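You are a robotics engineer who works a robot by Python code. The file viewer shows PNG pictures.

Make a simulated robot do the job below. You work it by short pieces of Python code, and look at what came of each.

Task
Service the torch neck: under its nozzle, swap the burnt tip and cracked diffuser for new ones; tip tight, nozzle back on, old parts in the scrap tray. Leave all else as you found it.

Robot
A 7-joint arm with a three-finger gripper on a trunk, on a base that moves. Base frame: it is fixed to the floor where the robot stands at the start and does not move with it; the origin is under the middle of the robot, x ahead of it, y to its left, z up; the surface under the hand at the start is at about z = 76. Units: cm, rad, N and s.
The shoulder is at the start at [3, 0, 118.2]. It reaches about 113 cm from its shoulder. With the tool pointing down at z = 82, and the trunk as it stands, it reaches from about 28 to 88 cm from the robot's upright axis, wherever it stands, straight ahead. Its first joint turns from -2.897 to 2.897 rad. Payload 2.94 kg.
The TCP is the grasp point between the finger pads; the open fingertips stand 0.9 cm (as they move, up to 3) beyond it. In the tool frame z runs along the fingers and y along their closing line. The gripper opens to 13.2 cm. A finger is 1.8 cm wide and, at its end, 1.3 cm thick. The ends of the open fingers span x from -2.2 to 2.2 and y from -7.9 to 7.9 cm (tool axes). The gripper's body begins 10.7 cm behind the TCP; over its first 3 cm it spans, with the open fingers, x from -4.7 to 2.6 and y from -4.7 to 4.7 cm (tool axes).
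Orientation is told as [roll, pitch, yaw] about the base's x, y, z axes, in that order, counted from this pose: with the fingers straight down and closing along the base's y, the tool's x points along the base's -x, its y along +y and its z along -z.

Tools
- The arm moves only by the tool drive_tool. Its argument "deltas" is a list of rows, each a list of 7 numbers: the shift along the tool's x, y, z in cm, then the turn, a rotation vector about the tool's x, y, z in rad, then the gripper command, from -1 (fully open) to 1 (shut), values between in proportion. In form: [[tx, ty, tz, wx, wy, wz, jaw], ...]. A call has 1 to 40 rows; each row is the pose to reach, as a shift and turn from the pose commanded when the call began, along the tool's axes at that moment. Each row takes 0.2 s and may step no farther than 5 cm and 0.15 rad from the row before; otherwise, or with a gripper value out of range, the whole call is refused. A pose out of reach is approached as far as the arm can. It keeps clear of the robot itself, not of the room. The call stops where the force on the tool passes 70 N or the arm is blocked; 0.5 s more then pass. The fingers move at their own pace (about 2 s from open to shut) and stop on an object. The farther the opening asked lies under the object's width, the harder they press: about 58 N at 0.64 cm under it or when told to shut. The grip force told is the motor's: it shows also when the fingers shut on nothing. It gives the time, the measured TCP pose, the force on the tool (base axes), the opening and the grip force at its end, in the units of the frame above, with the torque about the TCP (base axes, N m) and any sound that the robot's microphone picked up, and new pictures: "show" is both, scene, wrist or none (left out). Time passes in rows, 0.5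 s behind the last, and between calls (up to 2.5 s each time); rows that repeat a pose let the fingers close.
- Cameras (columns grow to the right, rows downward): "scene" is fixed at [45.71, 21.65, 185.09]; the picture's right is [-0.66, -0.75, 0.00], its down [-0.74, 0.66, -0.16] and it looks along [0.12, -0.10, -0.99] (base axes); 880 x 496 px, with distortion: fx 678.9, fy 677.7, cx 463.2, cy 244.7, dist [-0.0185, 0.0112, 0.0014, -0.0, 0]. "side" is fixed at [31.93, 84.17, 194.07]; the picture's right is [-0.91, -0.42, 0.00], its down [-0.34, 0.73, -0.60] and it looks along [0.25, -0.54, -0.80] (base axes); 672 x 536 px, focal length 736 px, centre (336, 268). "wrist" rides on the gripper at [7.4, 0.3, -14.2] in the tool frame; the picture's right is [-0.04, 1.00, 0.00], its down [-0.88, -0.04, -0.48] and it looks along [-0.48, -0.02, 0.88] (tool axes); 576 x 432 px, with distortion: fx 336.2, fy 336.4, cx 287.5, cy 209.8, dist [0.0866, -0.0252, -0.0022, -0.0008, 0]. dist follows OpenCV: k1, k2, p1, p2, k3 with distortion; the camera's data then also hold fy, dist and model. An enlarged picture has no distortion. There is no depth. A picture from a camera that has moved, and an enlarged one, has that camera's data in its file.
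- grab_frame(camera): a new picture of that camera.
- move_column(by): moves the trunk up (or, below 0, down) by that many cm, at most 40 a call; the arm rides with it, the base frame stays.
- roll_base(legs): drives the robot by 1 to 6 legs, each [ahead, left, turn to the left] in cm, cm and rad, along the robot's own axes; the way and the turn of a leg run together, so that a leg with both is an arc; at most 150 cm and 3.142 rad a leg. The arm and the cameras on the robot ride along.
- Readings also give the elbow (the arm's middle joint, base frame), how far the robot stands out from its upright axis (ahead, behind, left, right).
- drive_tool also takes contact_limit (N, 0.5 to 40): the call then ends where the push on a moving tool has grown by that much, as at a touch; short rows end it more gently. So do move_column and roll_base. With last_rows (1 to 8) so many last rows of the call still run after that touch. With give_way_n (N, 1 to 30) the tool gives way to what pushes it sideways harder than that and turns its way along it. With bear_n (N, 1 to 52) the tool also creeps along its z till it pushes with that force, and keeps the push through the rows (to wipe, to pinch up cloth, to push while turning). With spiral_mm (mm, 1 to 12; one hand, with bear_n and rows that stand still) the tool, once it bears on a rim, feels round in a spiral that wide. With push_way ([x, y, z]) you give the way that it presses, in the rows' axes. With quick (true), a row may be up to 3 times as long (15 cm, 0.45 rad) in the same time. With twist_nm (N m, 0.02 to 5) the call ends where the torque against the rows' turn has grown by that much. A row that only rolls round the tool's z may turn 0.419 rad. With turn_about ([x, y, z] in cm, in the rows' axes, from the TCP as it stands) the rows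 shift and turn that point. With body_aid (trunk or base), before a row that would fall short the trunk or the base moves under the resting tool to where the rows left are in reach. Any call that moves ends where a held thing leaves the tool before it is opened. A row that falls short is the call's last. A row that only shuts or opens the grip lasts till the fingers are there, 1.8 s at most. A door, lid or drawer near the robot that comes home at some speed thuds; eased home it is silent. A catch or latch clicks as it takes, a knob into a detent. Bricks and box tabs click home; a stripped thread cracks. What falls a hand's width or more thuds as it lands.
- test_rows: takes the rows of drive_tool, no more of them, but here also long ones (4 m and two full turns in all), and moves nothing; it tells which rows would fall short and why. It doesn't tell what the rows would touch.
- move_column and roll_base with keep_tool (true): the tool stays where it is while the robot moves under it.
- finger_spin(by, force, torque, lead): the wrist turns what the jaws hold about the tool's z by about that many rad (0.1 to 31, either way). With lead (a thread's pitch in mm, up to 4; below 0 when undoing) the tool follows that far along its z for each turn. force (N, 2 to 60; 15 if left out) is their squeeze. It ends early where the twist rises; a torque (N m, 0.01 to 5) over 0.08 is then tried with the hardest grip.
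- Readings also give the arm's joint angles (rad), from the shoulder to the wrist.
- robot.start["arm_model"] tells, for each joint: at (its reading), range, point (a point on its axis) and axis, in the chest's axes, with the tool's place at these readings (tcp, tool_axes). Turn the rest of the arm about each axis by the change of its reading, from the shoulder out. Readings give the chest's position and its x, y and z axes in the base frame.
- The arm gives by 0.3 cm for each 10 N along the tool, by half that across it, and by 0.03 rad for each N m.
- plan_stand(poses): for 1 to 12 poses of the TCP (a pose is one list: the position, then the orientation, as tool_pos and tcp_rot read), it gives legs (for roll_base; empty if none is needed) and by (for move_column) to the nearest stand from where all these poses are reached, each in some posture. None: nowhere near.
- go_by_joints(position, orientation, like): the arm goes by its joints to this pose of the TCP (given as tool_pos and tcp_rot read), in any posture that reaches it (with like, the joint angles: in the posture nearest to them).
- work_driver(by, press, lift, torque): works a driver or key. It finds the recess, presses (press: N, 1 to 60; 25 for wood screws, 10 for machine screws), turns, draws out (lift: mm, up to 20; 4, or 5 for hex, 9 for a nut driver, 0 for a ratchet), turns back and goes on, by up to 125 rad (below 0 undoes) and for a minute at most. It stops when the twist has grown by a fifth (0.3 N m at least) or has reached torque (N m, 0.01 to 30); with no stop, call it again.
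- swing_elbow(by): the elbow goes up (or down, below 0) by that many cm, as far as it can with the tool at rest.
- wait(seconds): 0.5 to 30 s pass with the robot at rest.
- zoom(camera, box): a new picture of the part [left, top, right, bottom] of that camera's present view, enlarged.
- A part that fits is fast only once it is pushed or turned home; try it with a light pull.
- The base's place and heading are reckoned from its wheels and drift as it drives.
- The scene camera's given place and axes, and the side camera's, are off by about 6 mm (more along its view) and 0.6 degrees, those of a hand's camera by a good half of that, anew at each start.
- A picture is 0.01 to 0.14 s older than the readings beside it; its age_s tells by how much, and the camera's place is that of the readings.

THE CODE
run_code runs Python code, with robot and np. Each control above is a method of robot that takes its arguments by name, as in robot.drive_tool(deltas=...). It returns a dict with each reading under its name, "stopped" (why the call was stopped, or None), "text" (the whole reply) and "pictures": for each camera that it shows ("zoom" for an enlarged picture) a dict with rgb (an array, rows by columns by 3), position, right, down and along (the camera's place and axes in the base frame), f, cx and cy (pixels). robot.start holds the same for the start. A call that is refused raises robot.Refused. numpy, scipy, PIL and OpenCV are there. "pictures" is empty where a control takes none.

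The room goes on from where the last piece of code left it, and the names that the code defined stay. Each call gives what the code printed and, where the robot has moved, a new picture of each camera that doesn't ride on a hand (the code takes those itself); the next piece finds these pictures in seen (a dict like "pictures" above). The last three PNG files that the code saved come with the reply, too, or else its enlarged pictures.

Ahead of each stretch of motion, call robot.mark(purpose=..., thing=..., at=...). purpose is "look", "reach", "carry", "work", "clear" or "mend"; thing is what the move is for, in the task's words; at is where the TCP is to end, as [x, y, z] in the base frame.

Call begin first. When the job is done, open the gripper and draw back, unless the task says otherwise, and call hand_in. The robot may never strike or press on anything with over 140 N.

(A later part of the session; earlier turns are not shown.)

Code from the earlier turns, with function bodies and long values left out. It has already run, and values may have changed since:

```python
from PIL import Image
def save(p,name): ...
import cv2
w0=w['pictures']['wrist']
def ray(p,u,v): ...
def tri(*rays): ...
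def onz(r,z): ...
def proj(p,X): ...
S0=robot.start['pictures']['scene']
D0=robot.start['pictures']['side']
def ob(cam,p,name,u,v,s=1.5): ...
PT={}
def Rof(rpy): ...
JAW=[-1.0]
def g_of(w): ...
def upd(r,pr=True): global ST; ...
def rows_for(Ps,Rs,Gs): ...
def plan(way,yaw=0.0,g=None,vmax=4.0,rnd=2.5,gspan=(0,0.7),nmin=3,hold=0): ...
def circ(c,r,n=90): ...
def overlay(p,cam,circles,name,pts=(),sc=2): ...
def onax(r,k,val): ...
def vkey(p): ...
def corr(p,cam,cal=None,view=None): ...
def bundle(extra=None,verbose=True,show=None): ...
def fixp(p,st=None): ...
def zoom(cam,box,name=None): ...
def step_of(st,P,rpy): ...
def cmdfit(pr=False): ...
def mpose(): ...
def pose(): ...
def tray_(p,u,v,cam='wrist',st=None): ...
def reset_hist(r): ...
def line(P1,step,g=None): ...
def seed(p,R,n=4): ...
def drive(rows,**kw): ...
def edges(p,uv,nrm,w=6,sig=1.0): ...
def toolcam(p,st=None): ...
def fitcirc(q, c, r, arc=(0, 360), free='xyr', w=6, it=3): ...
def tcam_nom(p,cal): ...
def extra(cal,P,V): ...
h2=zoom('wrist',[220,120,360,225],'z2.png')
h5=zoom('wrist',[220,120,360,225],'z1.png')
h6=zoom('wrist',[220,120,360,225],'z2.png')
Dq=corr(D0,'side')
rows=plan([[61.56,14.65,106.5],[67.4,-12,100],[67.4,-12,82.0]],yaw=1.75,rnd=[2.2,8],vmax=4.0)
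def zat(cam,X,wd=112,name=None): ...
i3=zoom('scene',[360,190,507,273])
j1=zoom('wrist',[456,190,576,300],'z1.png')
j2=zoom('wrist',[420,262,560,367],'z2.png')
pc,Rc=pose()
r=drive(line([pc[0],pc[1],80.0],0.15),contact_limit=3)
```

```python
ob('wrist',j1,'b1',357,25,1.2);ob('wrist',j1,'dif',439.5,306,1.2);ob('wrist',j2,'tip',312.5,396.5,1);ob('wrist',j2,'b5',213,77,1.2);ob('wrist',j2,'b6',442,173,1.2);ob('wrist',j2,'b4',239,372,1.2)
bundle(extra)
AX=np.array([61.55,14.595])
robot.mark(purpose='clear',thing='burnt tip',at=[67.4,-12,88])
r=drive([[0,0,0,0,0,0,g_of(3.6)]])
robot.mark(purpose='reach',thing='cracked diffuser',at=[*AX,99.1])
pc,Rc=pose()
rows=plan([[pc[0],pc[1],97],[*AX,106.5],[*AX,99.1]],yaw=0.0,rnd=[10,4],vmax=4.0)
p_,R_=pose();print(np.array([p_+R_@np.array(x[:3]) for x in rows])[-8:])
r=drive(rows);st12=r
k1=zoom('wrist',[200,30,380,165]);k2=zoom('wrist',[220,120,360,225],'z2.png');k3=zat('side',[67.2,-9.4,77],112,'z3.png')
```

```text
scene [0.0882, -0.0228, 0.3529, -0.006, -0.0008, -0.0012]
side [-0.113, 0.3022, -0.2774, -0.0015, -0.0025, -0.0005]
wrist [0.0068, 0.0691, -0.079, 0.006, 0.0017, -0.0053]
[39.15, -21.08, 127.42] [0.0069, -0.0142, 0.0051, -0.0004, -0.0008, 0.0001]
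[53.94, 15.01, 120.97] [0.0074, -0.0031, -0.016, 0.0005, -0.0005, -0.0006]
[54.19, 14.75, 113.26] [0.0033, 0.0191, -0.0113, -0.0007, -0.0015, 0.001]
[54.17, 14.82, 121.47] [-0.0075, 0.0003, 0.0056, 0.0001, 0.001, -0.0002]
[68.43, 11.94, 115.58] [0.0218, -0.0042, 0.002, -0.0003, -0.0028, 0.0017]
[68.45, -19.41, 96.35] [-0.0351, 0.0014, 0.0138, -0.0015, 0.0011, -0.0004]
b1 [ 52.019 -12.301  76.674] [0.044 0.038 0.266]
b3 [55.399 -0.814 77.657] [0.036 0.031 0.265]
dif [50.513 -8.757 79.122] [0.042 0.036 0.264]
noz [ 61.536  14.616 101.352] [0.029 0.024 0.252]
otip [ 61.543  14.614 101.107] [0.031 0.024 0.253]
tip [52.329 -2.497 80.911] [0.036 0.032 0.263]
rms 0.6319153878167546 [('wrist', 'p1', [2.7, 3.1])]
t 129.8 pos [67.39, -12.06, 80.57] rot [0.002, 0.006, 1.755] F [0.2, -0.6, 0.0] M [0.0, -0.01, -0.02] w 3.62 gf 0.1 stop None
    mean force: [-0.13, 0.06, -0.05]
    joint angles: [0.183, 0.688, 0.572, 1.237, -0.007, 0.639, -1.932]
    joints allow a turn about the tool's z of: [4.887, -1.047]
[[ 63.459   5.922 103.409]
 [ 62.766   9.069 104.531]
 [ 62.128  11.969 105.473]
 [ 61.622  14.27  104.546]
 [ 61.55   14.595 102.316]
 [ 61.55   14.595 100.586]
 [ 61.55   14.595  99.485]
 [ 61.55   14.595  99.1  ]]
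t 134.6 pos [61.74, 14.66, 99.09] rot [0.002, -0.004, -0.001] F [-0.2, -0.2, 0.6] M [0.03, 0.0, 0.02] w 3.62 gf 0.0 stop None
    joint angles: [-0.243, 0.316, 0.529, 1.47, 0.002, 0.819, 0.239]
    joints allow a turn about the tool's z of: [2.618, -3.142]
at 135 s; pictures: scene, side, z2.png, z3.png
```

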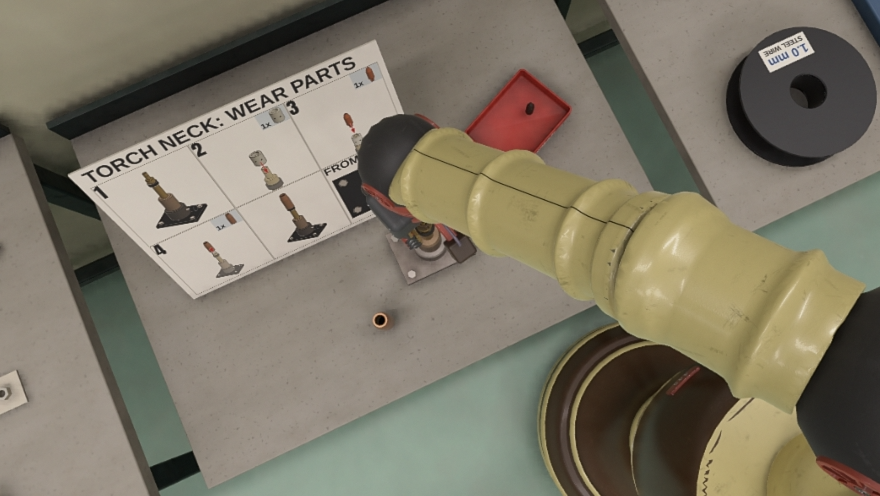

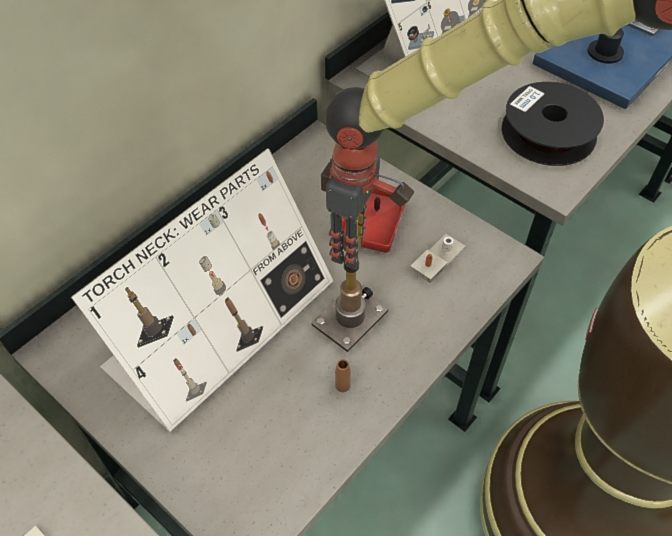

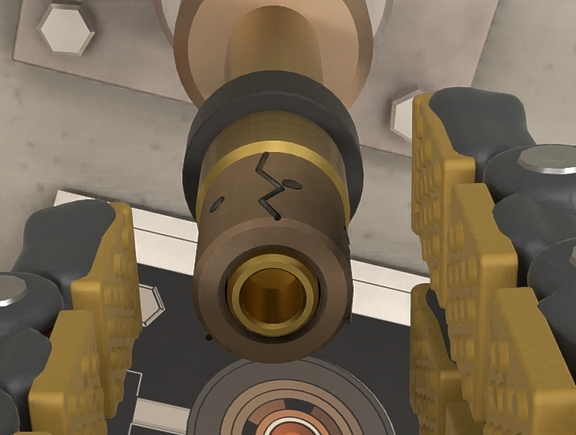

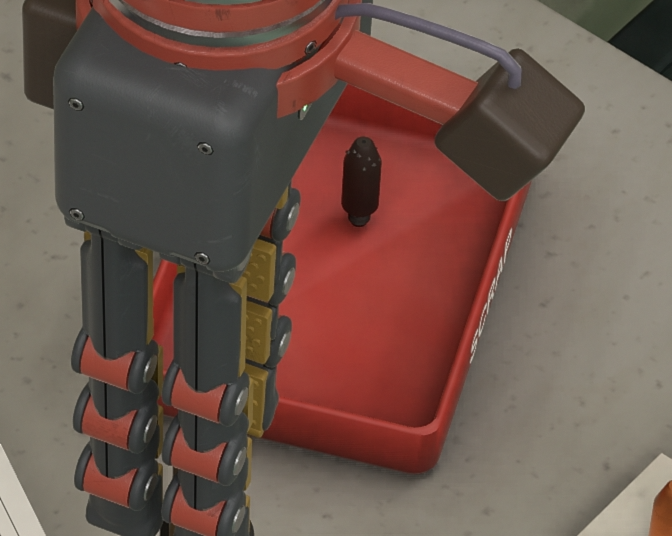

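```python
k4=zoom('wrist',[238,135,338,210],'z1.png')
q=toolcam(k4)
zt=99.09-97.95
c0=onax(tray_(k2,273,293),2,zt);print(c0)
a_=fitcirc(q,c0,0.66,w=5);print('dif inner',a_)
print('dif outer',fitcirc(q,c0+[0,0,.08],1.0,arc=(100,260),w=8))
print('post outer',fitcirc(q,c0+[0,0,.15],0.58,w=4))
print('post hole',fitcirc(q,c0+[0,0,.1],0.44,w=5))
cs=[(c0,.66),(c0+[0,0,.08],1.0),(c0+[0,0,.1],.44)]
def overlayq(q,circles,name,sc=2):
    im=cv2.resize(np.asarray(q['rgb']).astype('uint8'),None,fx=sc,fy=sc,interpolation=cv2.INTER_CUBIC)
    for c,rr in circles:
        for u,v in proj(q,circ(c,rr,60)): cv2.circle(im,(int(round((u+.5)*sc-.5)),int(round((v+.5)*sc-.5))),1,(0,255,0),-1)
    Image.fromarray(im).save(name)
overlayq(q,cs,'z1.png');save(k1,'z2.png')
cmdfit(True)
```

```text
[0.241 0.011 1.14 ]
dif inner (array([0.215, 0.002, 1.14 , 0.669]), 0.02923408719155623)
dif outer (array([0.222, 0.002, 1.22 , 0.995]), 0.12744739301383726)
post outer (array([0.254, 0.008, 1.29 , 0.569]), 1.1121127302443683)
post hole (array([0.254, 0.01 , 1.24 , 0.472]), 1.232404668973699)
cmd [61.585 14.609 99.098] [0.0001, -0.0004, -0.0009]
[[-0.009 -0.011  0.005  0.003 -0.    -0.001]
 [-0.009 -0.011  0.005  0.003 -0.    -0.001]
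 [ 0.053 -0.119  0.034 -0.002 -0.001  0.004]
 [-0.125  0.09   0.025 -0.002 -0.001  0.004]
 [-0.045 -0.01  -0.065 -0.003  0.001  0.004]
 [ 0.155  0.051 -0.008  0.002 -0.004 -0.   ]]
at 135 s; pictures: z1.png, z2.png
```

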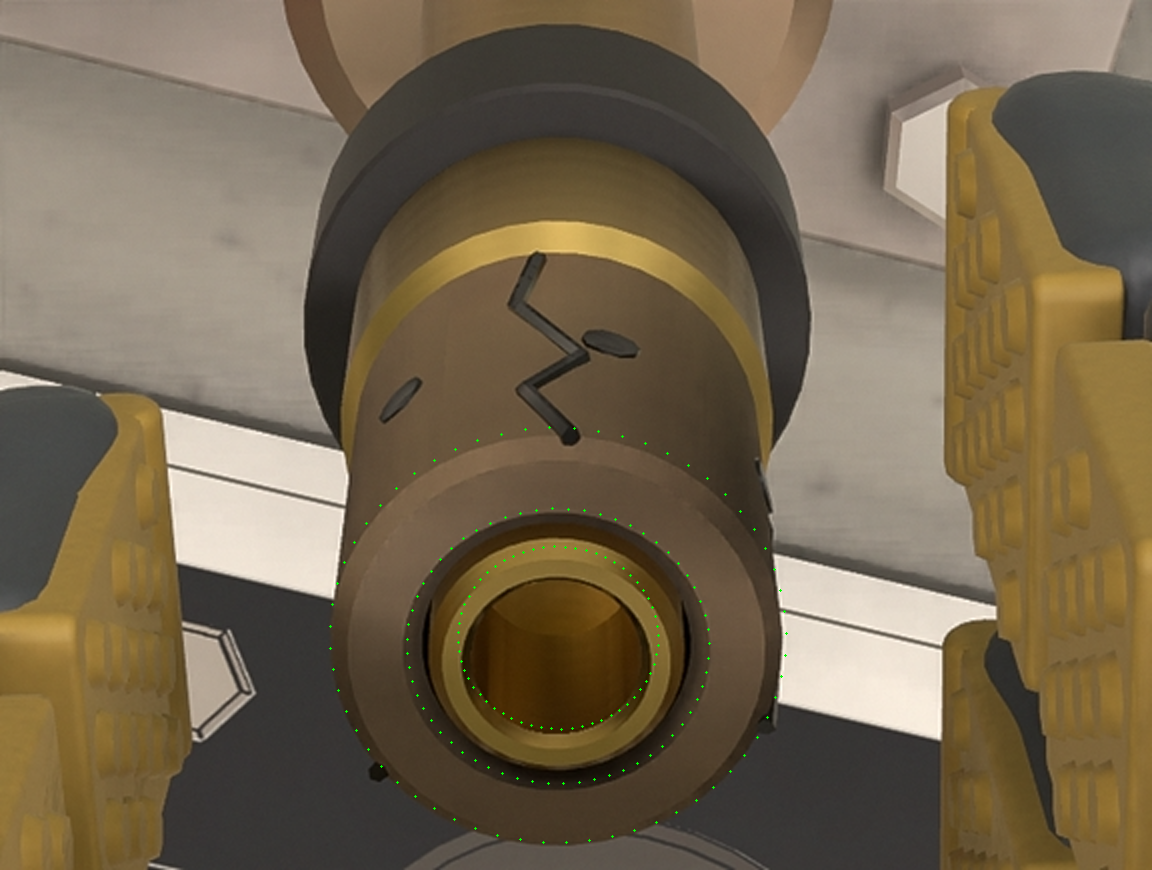

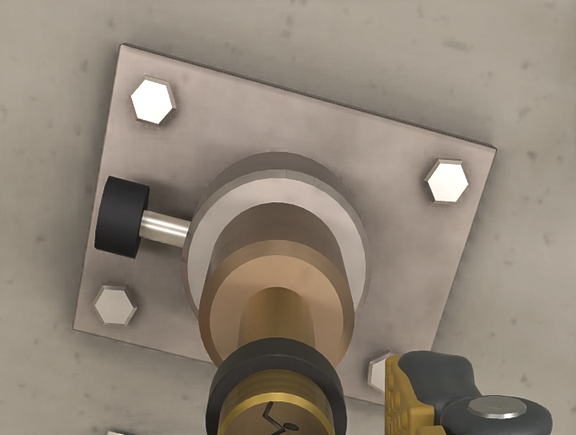

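```python
ob('wrist',k1,'bolt1',151.5,101,.8);ob('wrist',k1,'bolt2',447,182,.8);ob('wrist',k1,'bolt4',113.5,306,.8)
ob('wrist',k1,'p1',121,43,1.2);ob('wrist',k1,'p2',496,149,1.2);ob('wrist',k1,'p4',73,328,1.2)
robot.mark(purpose='reach',thing='cracked diffuser',at=[61.54,14.6,99.1])
pc,Rc=pose()
r=drive(plan([pc+[-0.13,-0.05,0]],yaw=None,g=g_of(1.55),nmin=4,gspan=(0,1),hold=2));st13=r
l2=zoom('wrist',[220,120,360,225],'z1.png')
```

```text
t 137.2 pos [61.41, 14.58, 99.0] rot [-0.002, -0.001, 0.001] F [-0.4, 0.5, 2.4] M [0.07, -0.07, 0.01] w 1.94 gf 26.9 stop None
    mean force: [0.41, 0.47, 2.01]
    joint angles: [-0.243, 0.316, 0.529, 1.471, -0.002, 0.822, 0.243]
    joints allow a turn about the tool's z of: [2.618, -3.142]
at 137 s; pictures: scene, side, z1.png
```

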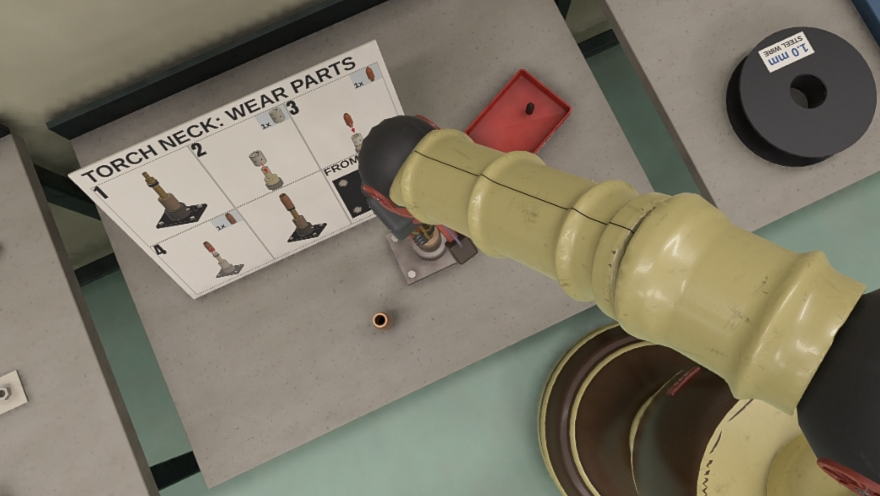

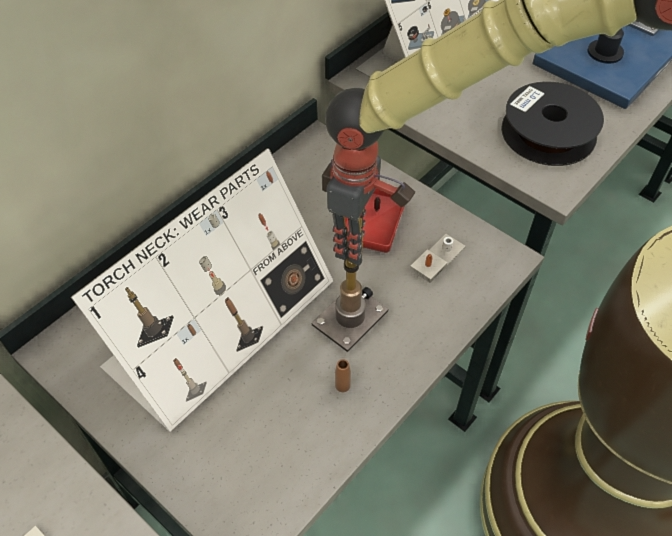

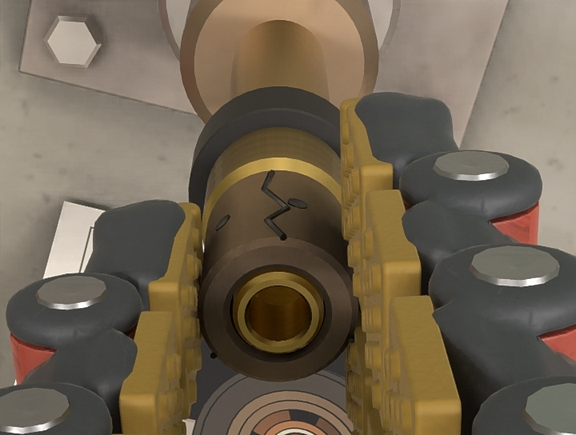

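```python
l3=zoom('wrist',[238,135,338,215]);q=toolcam(l3)
c0=onax(tray_(l2,279,312),2,1.07);print(c0,fitcirc(q,c0,0.67,w=4))
robot.mark(purpose='work',thing='cracked diffuser',at=[61.5,14.58,103.2])
pc,Rc=cmdfit(True)
zs=np.r_[0.2,0.5,np.arange(1,4.1,0.5),4.2]
r=drive(rows_for([pc+[0.01*z,0,z] for z in zs],[None]*len(zs),[JAW[0]]*len(zs)),contact_limit=18);st14=r
m1=zoom('wrist',[220,35,360,145]);m2=zoom('wrist',[220,110,360,215],'z2.png');m3=zoom('side',[315,215,389,274],'z3.png')
```

```text
[0.017 0.078 1.07 ] (array([-0.009,  0.055,  1.07 ,  0.668]), 0.018667275926088057)
cmd [61.442 14.564 99.08 ] [-0.0004, -0.0005, -0.0006]
[[ 0.004 -0.018  0.024  0.004 -0.    -0.001]
 [ 0.004 -0.018  0.024  0.004 -0.    -0.001]
 [ 0.055 -0.119  0.039 -0.002 -0.001  0.004]
 [-0.124  0.091  0.03  -0.002 -0.001  0.004]
 [-0.044 -0.009 -0.06  -0.002  0.001  0.003]
 [ 0.168  0.046  0.01   0.002 -0.004 -0.   ]
 [-0.032  0.016 -0.08  -0.002 -0.001  0.002]]
t 139.6 pos [61.53, 14.48, 103.19] rot [-0.004, -0.001, -0.001] F [-1.0, -0.2, -0.8] M [0.01, 0.0, -0.01] w 1.94 gf 25.9 stop None
    joint angles: [-0.244, 0.276, 0.494, 1.47, -0.003, 0.897, 0.244]
    joints allow a turn about the tool's z of: [2.618, -3.142]
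at 140 s; pictures: scene, side, z2.png, z3.png
```

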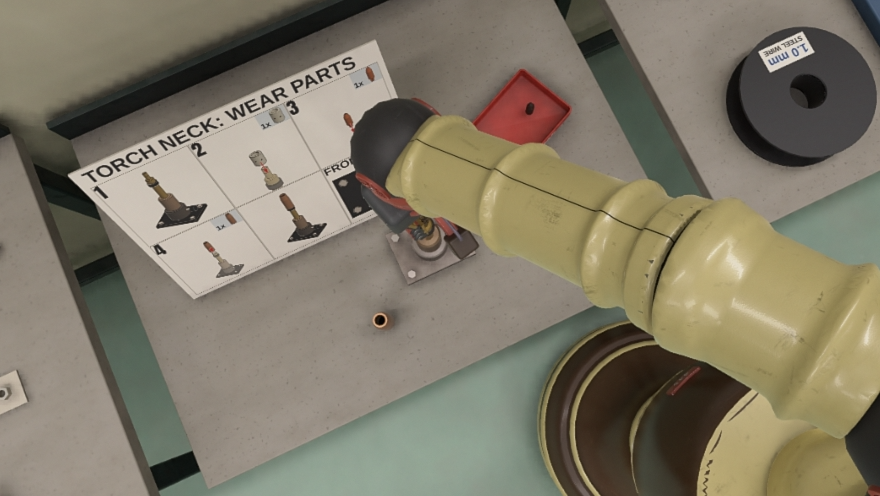

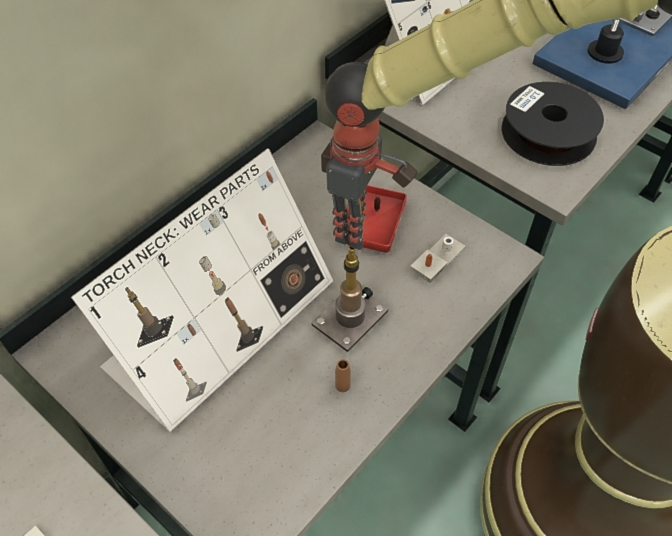

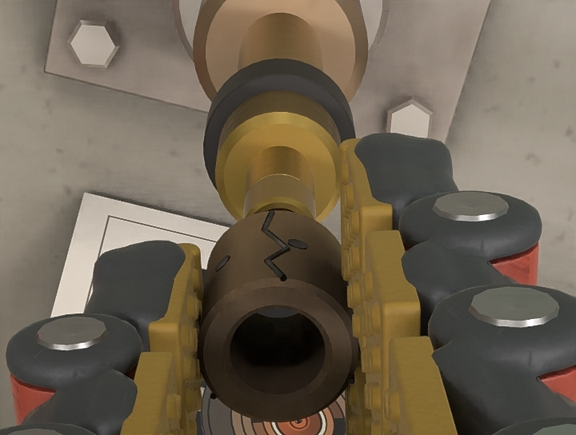

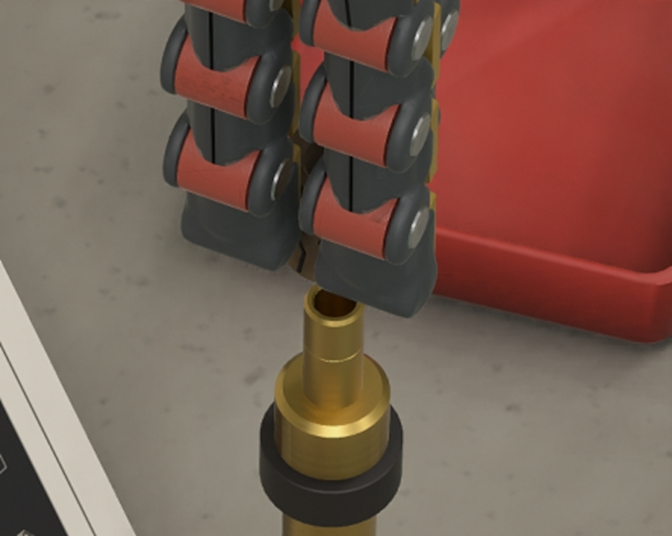

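```python
robot.mark(purpose='carry',thing='cracked diffuser',at=[65.3,-6.9,80.0])
pc,Rc=pose()
rows=plan([[65.3,-6.9,103.5],[65.3,-6.9,80.9]],yaw=0.0,rnd=[10],vmax=4.0)
r=drive(rows);st15=r
n1=zoom('scene',[360,190,507,273]);n2=zoom('side',[315,215,389,274])
pc,Rc=pose()
r=drive(line([pc[0],pc[1],79.4],0.15),contact_limit=3);st16=r
save(robot.grab_frame(camera='wrist')['pictures']['wrist'],'w.png')
n3=zat('side',[67.2,-9.4,78],112,'z3.png')
```

```text
t 143.3 pos [65.2, -6.97, 80.71] rot [-0.002, -0.001, -0.001] F [0.4, -0.1, 0.3] M [0.0, 0.01, 0.01] w 1.94 gf 26.8 stop None
    joint angles: [0.112, 0.62, 0.613, 1.316, -0.003, 0.588, -0.112]
    joints allow a turn about the tool's z of: [2.967, -2.793]
t 144.8 pos [65.28, -7.01, 80.42] rot [-0.002, -0.001, -0.001] F [1.0, 0.2, 0.9] M [0.03, -0.03, -0.02] w 1.94 gf 26.9 stop stopped in row 5: the force on the tool changed by as much as was asked; the commanded pose now lies on the row's line, as far along as the tool got
    joint angles: [0.112, 0.625, 0.613, 1.312, -0.003, 0.585, -0.11]
    joints allow a turn about the tool's z of: [2.967, -2.793]
    stopped in row 5: the force on the tool changed by as much as was asked; the commanded pose now lies on the row's line, as far along as the tool got
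at 145 s; pictures: scene, side, w.png, z3.png
```

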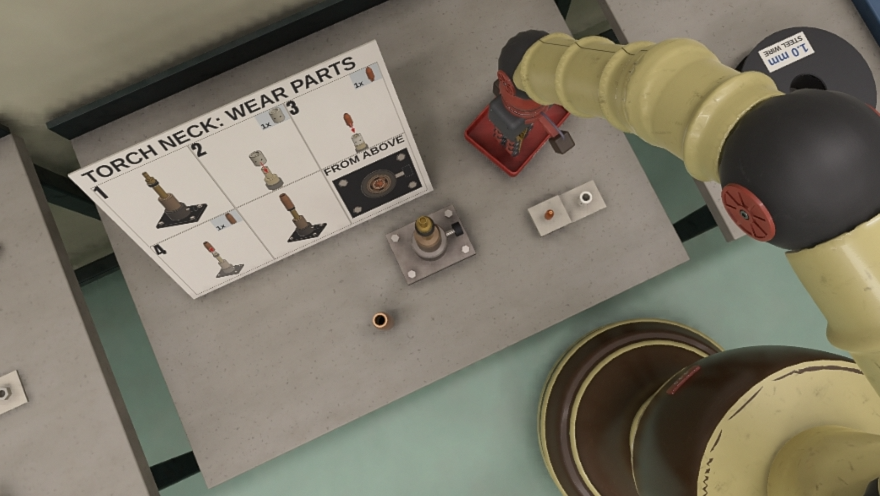

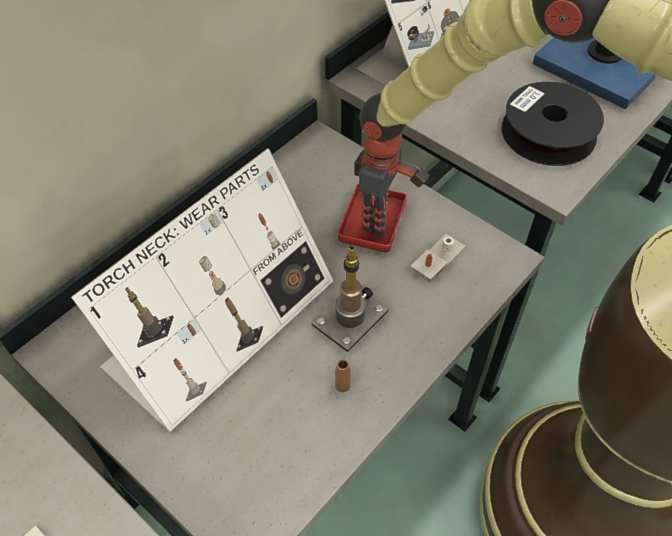

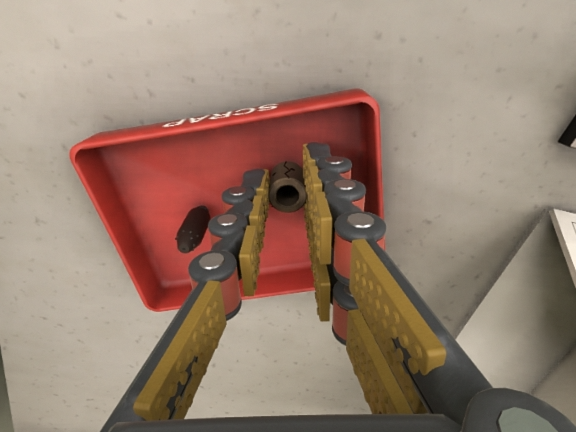

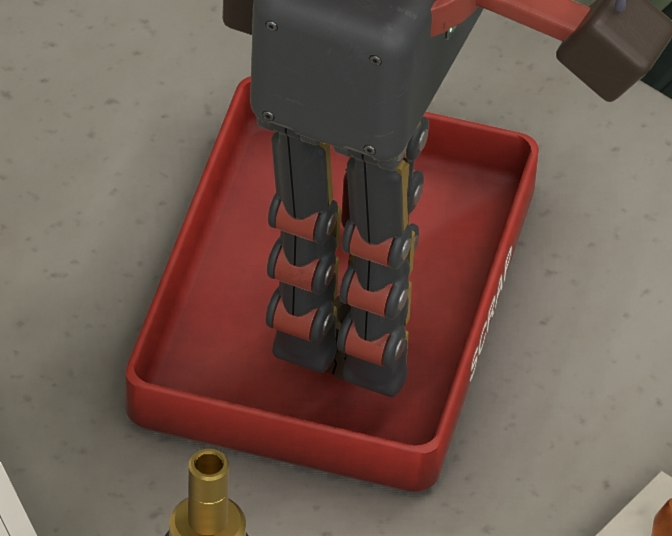

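```python
bundle(extra,verbose=False);print(PT['dif'],PT['tip'],PT['noz'])
robot.mark(purpose='clear',thing='cracked diffuser',at=[65.3,-7,87])
r=drive([[0,0,0,0,0,0,g_of(3.2)]])
DF=PT['dif'].copy()
robot.mark(purpose='reach',thing='new diffuser',at=[DF[0],DF[1],80.25])
pc,Rc=pose()
rows=plan([[pc[0],pc[1],88.5],[DF[0],DF[1],88.5],[DF[0],DF[1],83.0]],yaw=-0.287,rnd=[3.5,4],vmax=3.5)
r=drive(rows);st17=r
o1=zoom('wrist',[200,70,460,265],'z1.png');o2=zat('wrist',DF,96,'z2.png');o3=zat('side',[58,-9,79],180,'z3.png')
```

```text
[50.51  -8.758 79.114] [52.327 -2.497 80.903] [ 61.539  14.616 101.342]
t 145.6 pos [65.23, -6.99, 80.44] rot [-0.004, -0.001, -0.001] F [0.2, 0.5, 0.2] M [-0.01, 0.0, 0.02] w 3.24 gf 0.0 stop None
    mean force: [0.17, -0.23, 0.38]
    joint angles: [0.112, 0.625, 0.613, 1.312, -0.003, 0.586, -0.108]
    joints allow a turn about the tool's z of: [2.967, -2.793]
t 148.8 pos [50.63, -8.75, 83.04] rot [0.005, 0.001, -0.285] F [-0.5, 0.1, -0.8] M [0.0, -0.01, 0.03] w 3.24 gf 0.0 stop None
    joint angles: [0.185, 0.305, 0.763, 1.682, 0.017, 0.389, 0.084]
    joints allow a turn about the tool's z of: [2.793, -2.967]
at 149 s; pictures: scene, side, z1.png, z2.png, z3.png
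```

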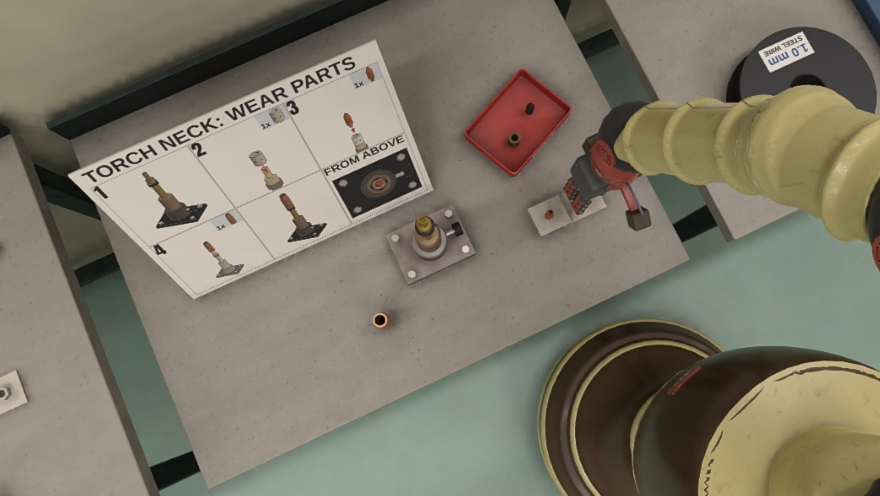

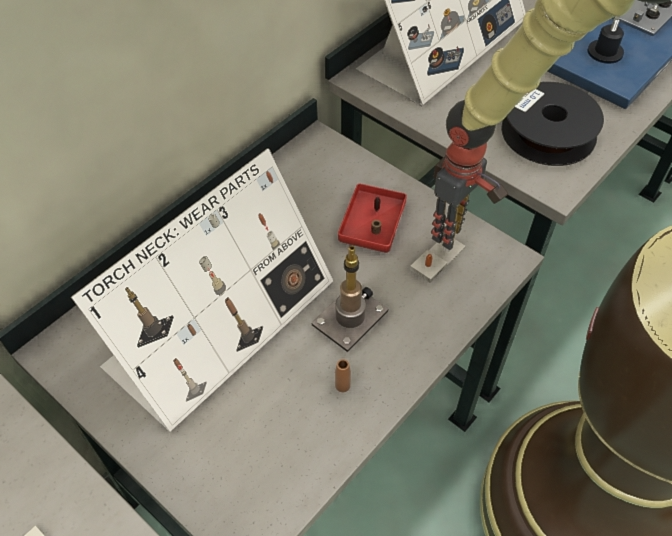

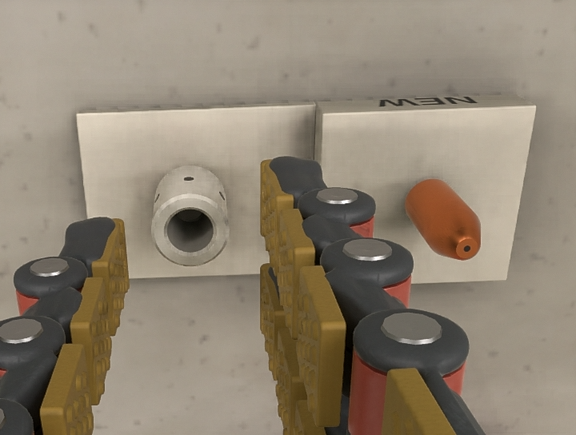

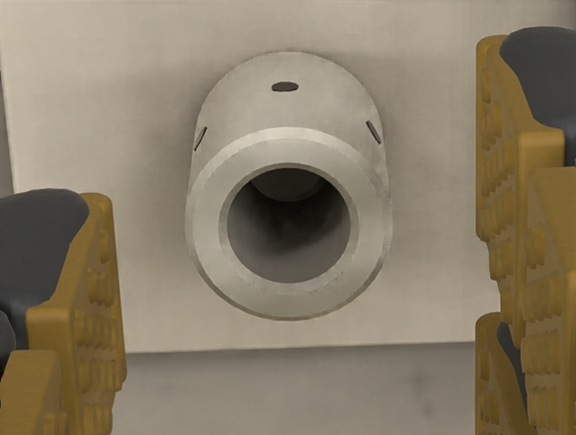

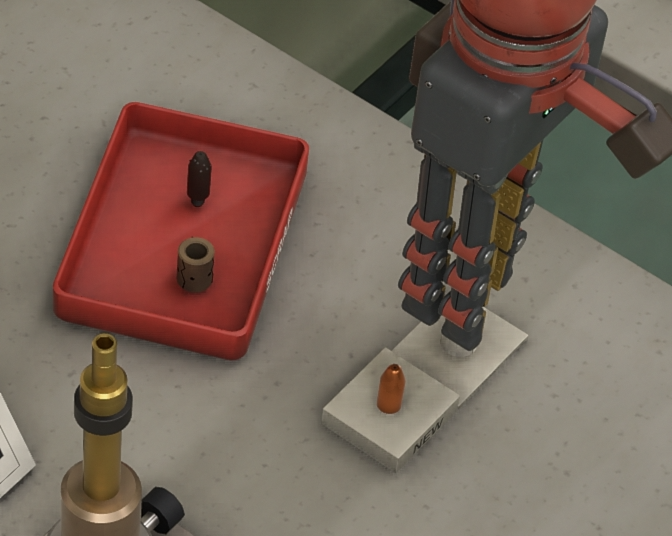

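```python
o4=zat('wrist',PT['tip'],96)
q=corr(o2,'wrist');x,e=fitcirc(q,DF,0.668,w=6);print(x,e)
uv=proj(q,x[:3])[0];print(uv)
ob('wrist',o2,'dif',288.5,229,1.5);ob('wrist',o1,'tip',466.5,248,.7);ob('wrist',o1,'b2',77,114,.8);ob('wrist',o1,'b6',323,113,.8);ob('wrist',o1,'b4',536,106,.8);ob('wrist',o1,'b3',507,280,.8)
bundle(extra)
print(onax(tray_(o2,288.5,229),2,83.04-PT['dif'][2]))
cmdfit(True)
```

```text
[50.566 -8.797 79.114  0.624] 0.7292341505004936
[288.332 222.886]
scene [0.1086, -0.0085, 0.3029, -0.0057, -0.0009, -0.0024]
side [-0.0485, 0.4288, -0.3078, -0.0003, -0.003, -0.0015]
wrist [0.003, 0.065, -0.1147, 0.0055, 0.0018, -0.0061]
[39.15, -21.08, 127.42] [0.0146, -0.0154, 0.007, -0.0005, -0.0019, 0.0004]
[53.94, 15.01, 120.97] [0.0131, -0.0077, -0.0087, 0.0004, -0.0005, -0.0003]
[54.19, 14.75, 113.26] [0.0098, 0.0124, -0.0099, -0.0007, -0.0018, 0.001]
[54.17, 14.82, 121.47] [-0.0057, 0.0001, 0.006, 0.0, 0.0007, -0.0001]
[68.43, 11.94, 115.58] [0.0212, -0.009, 0.002, -0.0009, -0.0028, 0.0019]
[68.45, -19.41, 96.35] [-0.0308, 0.0074, 0.0162, -0.0015, 0.0014, -0.001]
[54.27, 14.98, 113.23] [-0.0078, -0.0041, 0.0072, -0.0004, 0.0008, 0.0007]
[43.61, -6.42, 97.21] [-0.0155, 0.015, -0.0211, -0.0002, 0.0006, -0.0009]
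b1 [ 52.054 -12.32   76.744] [0.036 0.029 0.26 ]
b3 [55.426 -0.825 77.718] [0.03  0.025 0.259]
dif [50.554 -8.783 79.196] [0.033 0.027 0.259]
noz [ 61.542  14.607 101.361] [0.028 0.023 0.253]
otip [ 61.55   14.605 101.116] [0.029 0.023 0.253]
tip [52.348 -2.519 80.963] [0.029 0.025 0.258]
rms 0.631577771071624 [('scene', 'b3', [-2.1, 0.8]), ('wrist', 'p1', [2.8, 3.0])]
[ 0.038 -0.076  3.844]
cmd [50.537 -8.772 82.996] [0.0003, 0.0001, -0.2869]
[[-0.032  0.053 -0.026 -0.001  0.001  0.004]
 [ 0.153  0.077  0.081  0.004 -0.004  0.   ]
 [-0.047  0.047 -0.01  -0.    -0.001  0.002]
 [ 0.029 -0.059 -0.02  -0.002 -0.001  0.   ]
 [-0.087 -0.026 -0.157 -0.001 -0.001 -0.   ]
 [-0.007 -0.066  0.014 -0.001 -0.001 -0.   ]
 [-0.057 -0.046  0.034 -0.003 -0.001 -0.   ]
 [ 0.093  0.022  0.044  0.005 -0.     0.002]]
at 149 s; pictures: 121_zoom.png
```

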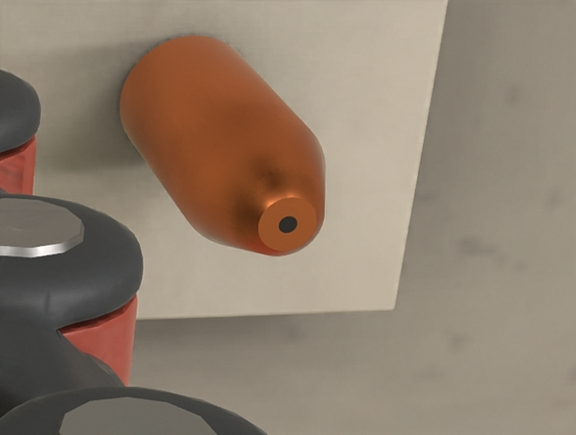

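```python
robot.mark(purpose='reach',thing='new diffuser',at=[50.54,-8.81,80.25])
rows=plan([[50.54,-8.81,80.25]],yaw=None,vmax=1.2)
rows+=[rows[-1][:6]+[g_of(1.6)]]
r=drive(rows);st18=r
p2=zoom('wrist',[220,120,360,225],'z1.png')
```

```text
t 150.7 pos [50.56, -8.75, 80.27] rot [0.005, 0.002, -0.285] F [-0.2, 0.3, 0.8] M [-0.01, 0.0, 0.02] w 1.85 gf 12.6 stop None
    joint angles: [0.187, 0.356, 0.782, 1.653, 0.019, 0.349, 0.08]
    joints allow a turn about the tool's z of: [2.793, -2.967]
at 151 s; pictures: scene, side, z1.png
```

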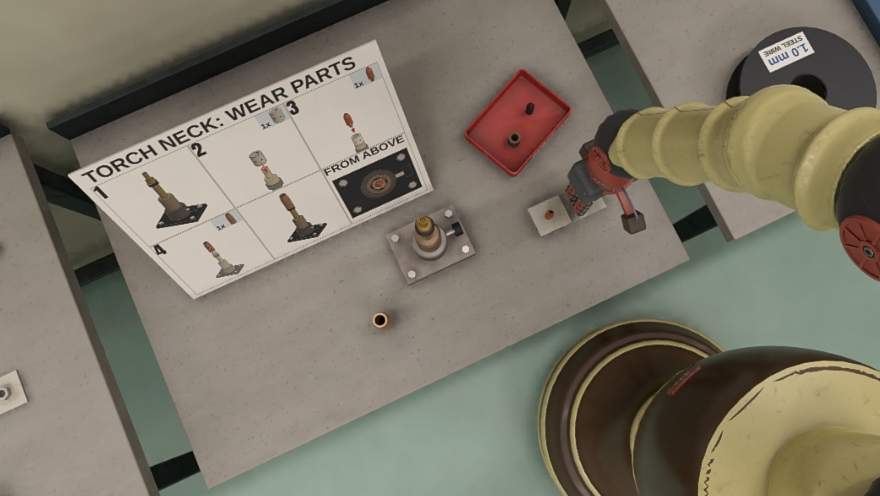

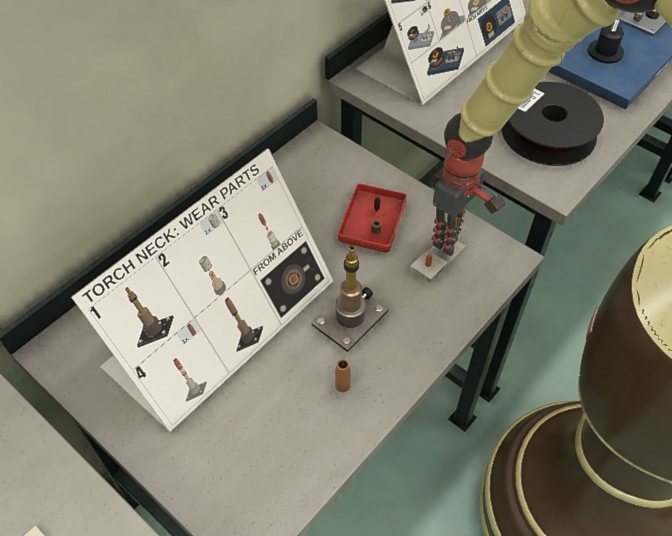

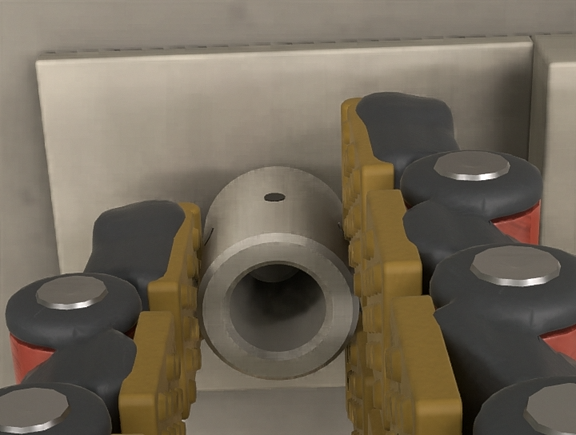

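```python
AX=np.array([61.545,14.605])
robot.mark(purpose='carry',thing='new diffuser',at=[61.54,14.55,99.05])
pc,Rc=pose()
rows=plan([[pc[0],pc[1],100],[61.53,14.55,107.5],[61.53,14.55,102.1]],yaw=0.0,rnd=[12,4],vmax=4.0)
p_,R_=pose();print(np.array([p_+R_@np.array(x[:3]) for x in rows]))
r=drive(rows);st19=r
q1=zoom('wrist',[220,35,360,145]);q2=zoom('wrist',[220,110,360,215],'z2.png');q3=zoom('side',[315,215,389,274],'z3.png')
```

```text
[[ 50.547  -8.804  80.675]
 [ 50.547  -8.804  81.877]
 [ 50.547  -8.804  83.763]
 [ 50.547  -8.804  86.234]
 [ 50.547  -8.804  89.192]
 [ 50.639  -8.608  92.527]
 [ 51.143  -7.536  95.952]
 [ 52.138  -5.422  98.972]
 [ 53.485  -2.557 101.29 ]
 [ 55.002   0.669 102.942]
 [ 56.557   3.976 104.104]
 [ 58.045   7.14  105.12 ]
 [ 59.414  10.05  106.055]
 [ 60.638  12.654 106.706]
 [ 61.483  14.45  105.6  ]
 [ 61.53   14.55  103.725]
 [ 61.53   14.55  102.523]
 [ 61.53   14.55  102.1  ]]
t 155.4 pos [61.41, 14.36, 102.35] rot [0.001, 0.003, 0.001] F [0.0, -0.6, 0.4] M [0.01, 0.01, 0.02] w 1.85 gf 16.2 stop None
    joint angles: [-0.239, 0.286, 0.494, 1.48, 0.003, 0.876, 0.236]
    joints allow a turn about the tool's z of: [2.618, -3.142]
at 155 s; pictures: scene, side, z2.png, z3.png
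```

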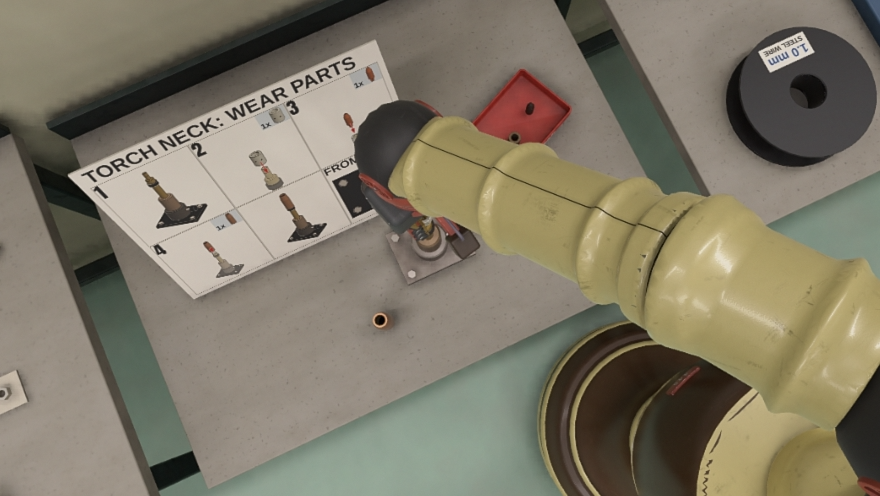

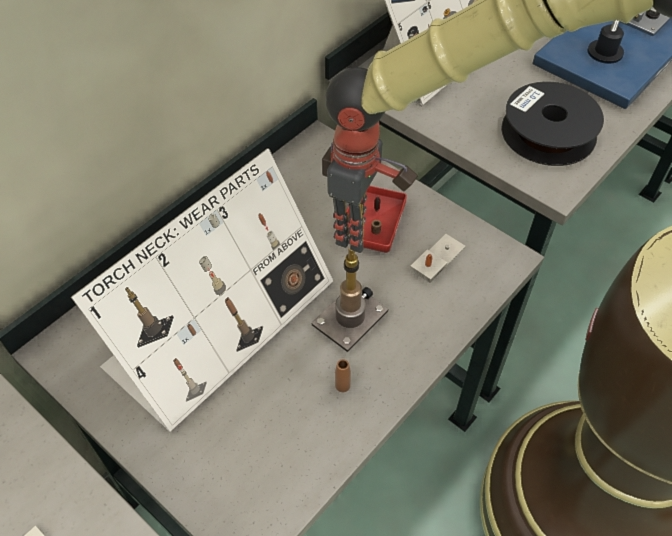

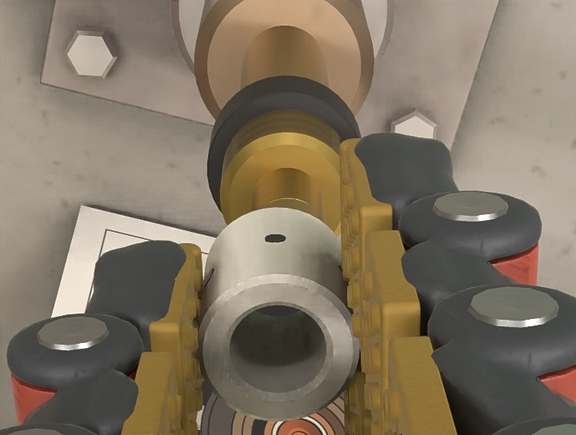

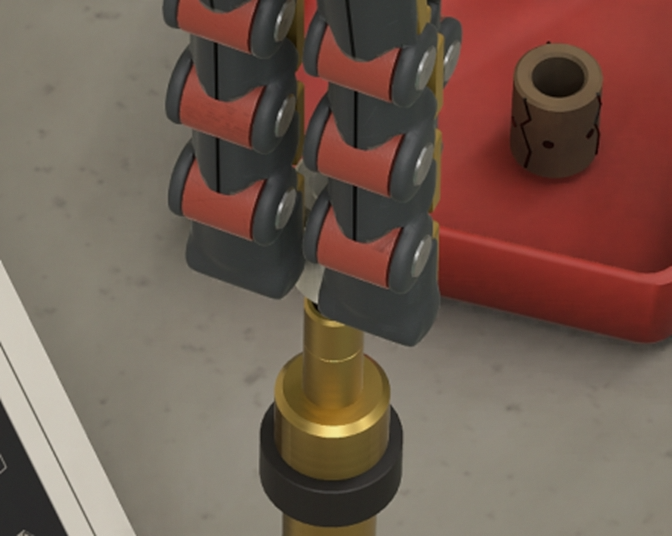

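```python
def ringfit(p,c=None,z=93.05,w=14):
    q=corr(p,'wrist',view={})
    x,e=fitcirc(q,np.r_[AX if c is None else c,z],1.35,arc=(115,245),free='xy',w=w)
    return x[:2],round(e,2)
for nm,p in (('h2',h2),('h5',h5),('k2',k2),('l2',l2),('m2',m2),('q2',q2)): print(nm,ringfit(p))
q4=zoom('wrist',[238,145,338,220]);q=toolcam(q4)
print('top outer',fitcirc(q,[0.02,0.05,1.15],0.98,arc=[(-60,60),(130,230)],w=6))
print('bottom',fitcirc(q,[0.02,0.05,3.43],0.98,arc=(-60,60),free='xy',w=8))
q=toolcam(m2,st14)
print('old top outer',fitcirc(q,[0.0,0.05,1.15],0.98,arc=[(-60,60),(130,230)],w=4))
print('old bottom',fitcirc(q,[0.0,0.05,3.43],0.98,arc=(-60,60),free='xy',w=6))
cmdfit(True)
```

```text
h2 (array([61.553, 14.603]), 0.24)
h5 (array([61.563, 14.634]), 0.22)
k2 (array([61.492, 14.655]), 0.26)
l2 (array([61.36 , 14.638]), 0.26)
m2 (array([61.476, 14.529]), 0.21)
q2 (array([61.448, 14.558]), 0.24)
top outer (array([0.017, 0.06 , 1.15 , 1.007]), 0.2170566793134887)
bottom (array([0.063, 0.052, 3.43 , 0.98 ]), 0.25734801144547464)
old top outer (array([-0.005,  0.052,  1.15 ,  0.989]), 0.03151905463440794)
old bottom (array([0.035, 0.055, 3.43 , 0.98 ]), 0.2029941711160973)
cmd [ 61.489  14.509 102.123] [0.0008, 0.0, 0.0008]
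[[-0.017  0.088 -0.044 -0.001 -0.001  0.002]
 [ 0.06  -0.013 -0.053 -0.003 -0.001 -0.   ]
 [-0.07  -0.007 -0.167 -0.002 -0.001 -0.001]
 [ 0.01  -0.047  0.004 -0.002 -0.001 -0.001]
 [-0.04  -0.027  0.024 -0.004 -0.001 -0.001]
 [ 0.109  0.05   0.039  0.004 -0.     0.001]
 [ 0.036  0.085  0.015  0.004  0.001  0.001]
 [-0.079 -0.149  0.227  0.     0.003  0.   ]]
at 155 s; pictures: 130_zoom.png
```

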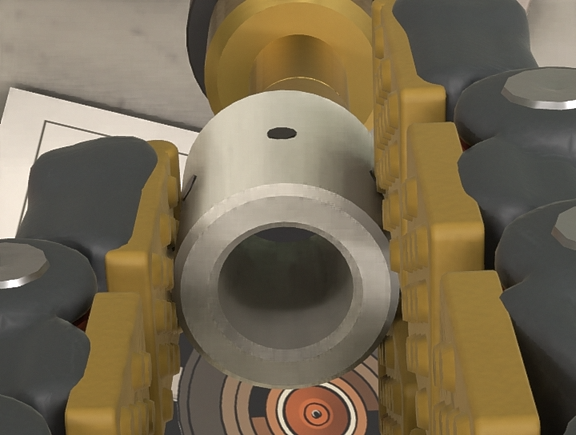

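```python
pc,Rc=pose()
T=pc[:2]+[0.08,0.13]
zs=np.r_[101.9,101.7,np.arange(101.5,100.85,-0.15),np.arange(100.6,99.3,-0.3),np.arange(99.25,98.6,-0.12)]
r=drive(rows_for([np.r_[T,z] for z in zs],[None]*len(zs),[JAW[0]]*len(zs)),contact_limit=6);st20=r
q5=zoom('wrist',[220,120,360,225],'z2.png');q6=zoom('side',[315,215,389,274],'z3.png')
print(ringfit(q5))
```

```text
t 159.3 pos [61.61, 14.52, 98.88] rot [0.0, 0.002, 0.001] F [-0.1, -3.3, 3.1] M [-0.02, 0.0, -0.01] w 1.85 gf 16.0 stop None
    joint angles: [-0.244, 0.325, 0.52, 1.473, 0.0, 0.819, 0.243]
    joints allow a turn about the tool's z of: [2.618, -3.142]
(array([61.493, 14.533]), 0.23)
at 159 s; pictures: scene, side, z2.png, z3.png
```

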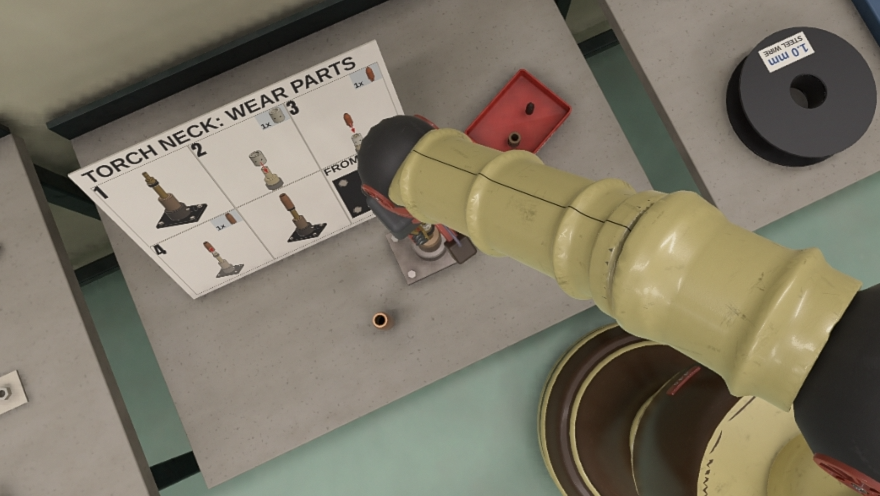

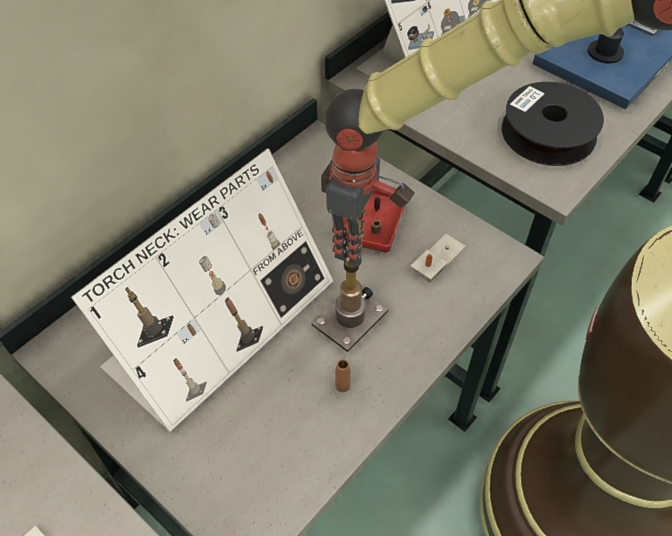

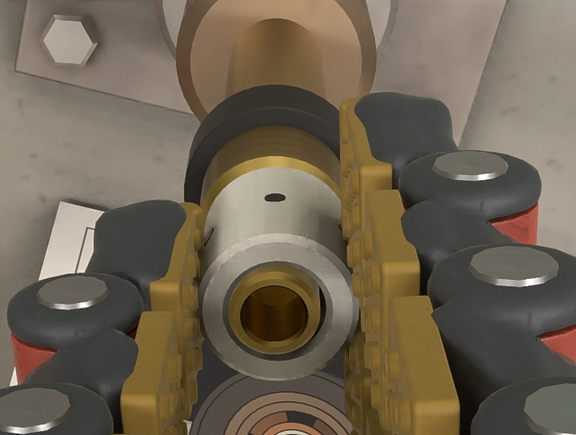

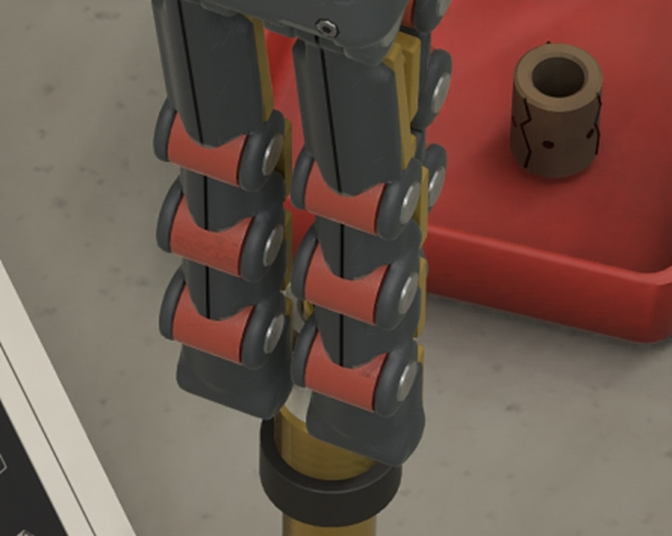

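```python
robot.mark(purpose='clear',thing='new diffuser',at=[61.54,14.55,104])
pc,Rc=cmdfit(True)
rows=rows_for([pc+[0,-0.1,0]],[None],[JAW[0]])
rows+=[rows[-1][:6]+[g_of(3.0)]]
r=drive(rows);st21=r
s1=zoom('wrist',[238,135,338,215],'z1.png');s2=zoom('wrist',[200,30,380,165]);s3=zoom('wrist',[220,120,360,225],'z2.png')
print(ringfit(s3))
```

```text
cmd [61.586 14.594 98.71 ] [0.0025, 0.0003, 0.0004]
[[ 0.042  0.04  -0.113 -0.005 -0.001  0.   ]
 [-0.074  0.01  -0.19  -0.004 -0.001 -0.   ]
 [ 0.006 -0.031 -0.02  -0.004 -0.001 -0.   ]
 [-0.044 -0.011  0.    -0.006 -0.001 -0.   ]
 [ 0.105  0.065  0.015  0.002 -0.001  0.002]
 [ 0.033  0.096 -0.01   0.002  0.     0.002]
 [-0.097 -0.098  0.168 -0.001  0.003  0.001]
 [ 0.024 -0.074  0.17  -0.002  0.002  0.001]]
t 160.3 pos [61.5, 14.39, 98.82] rot [-0.003, 0.001, 0.0] F [0.2, -0.8, -0.3] M [0.01, -0.01, 0.0] w 3.01 gf 0.1 stop None
    joint angles: [-0.243, 0.325, 0.522, 1.475, 0.0, 0.815, 0.241]
    joints allow a turn about the tool's z of: [2.618, -3.142]
(array([61.434, 14.429]), 0.2)
at 160 s; pictures: scene, side, z1.png, z2.png
```

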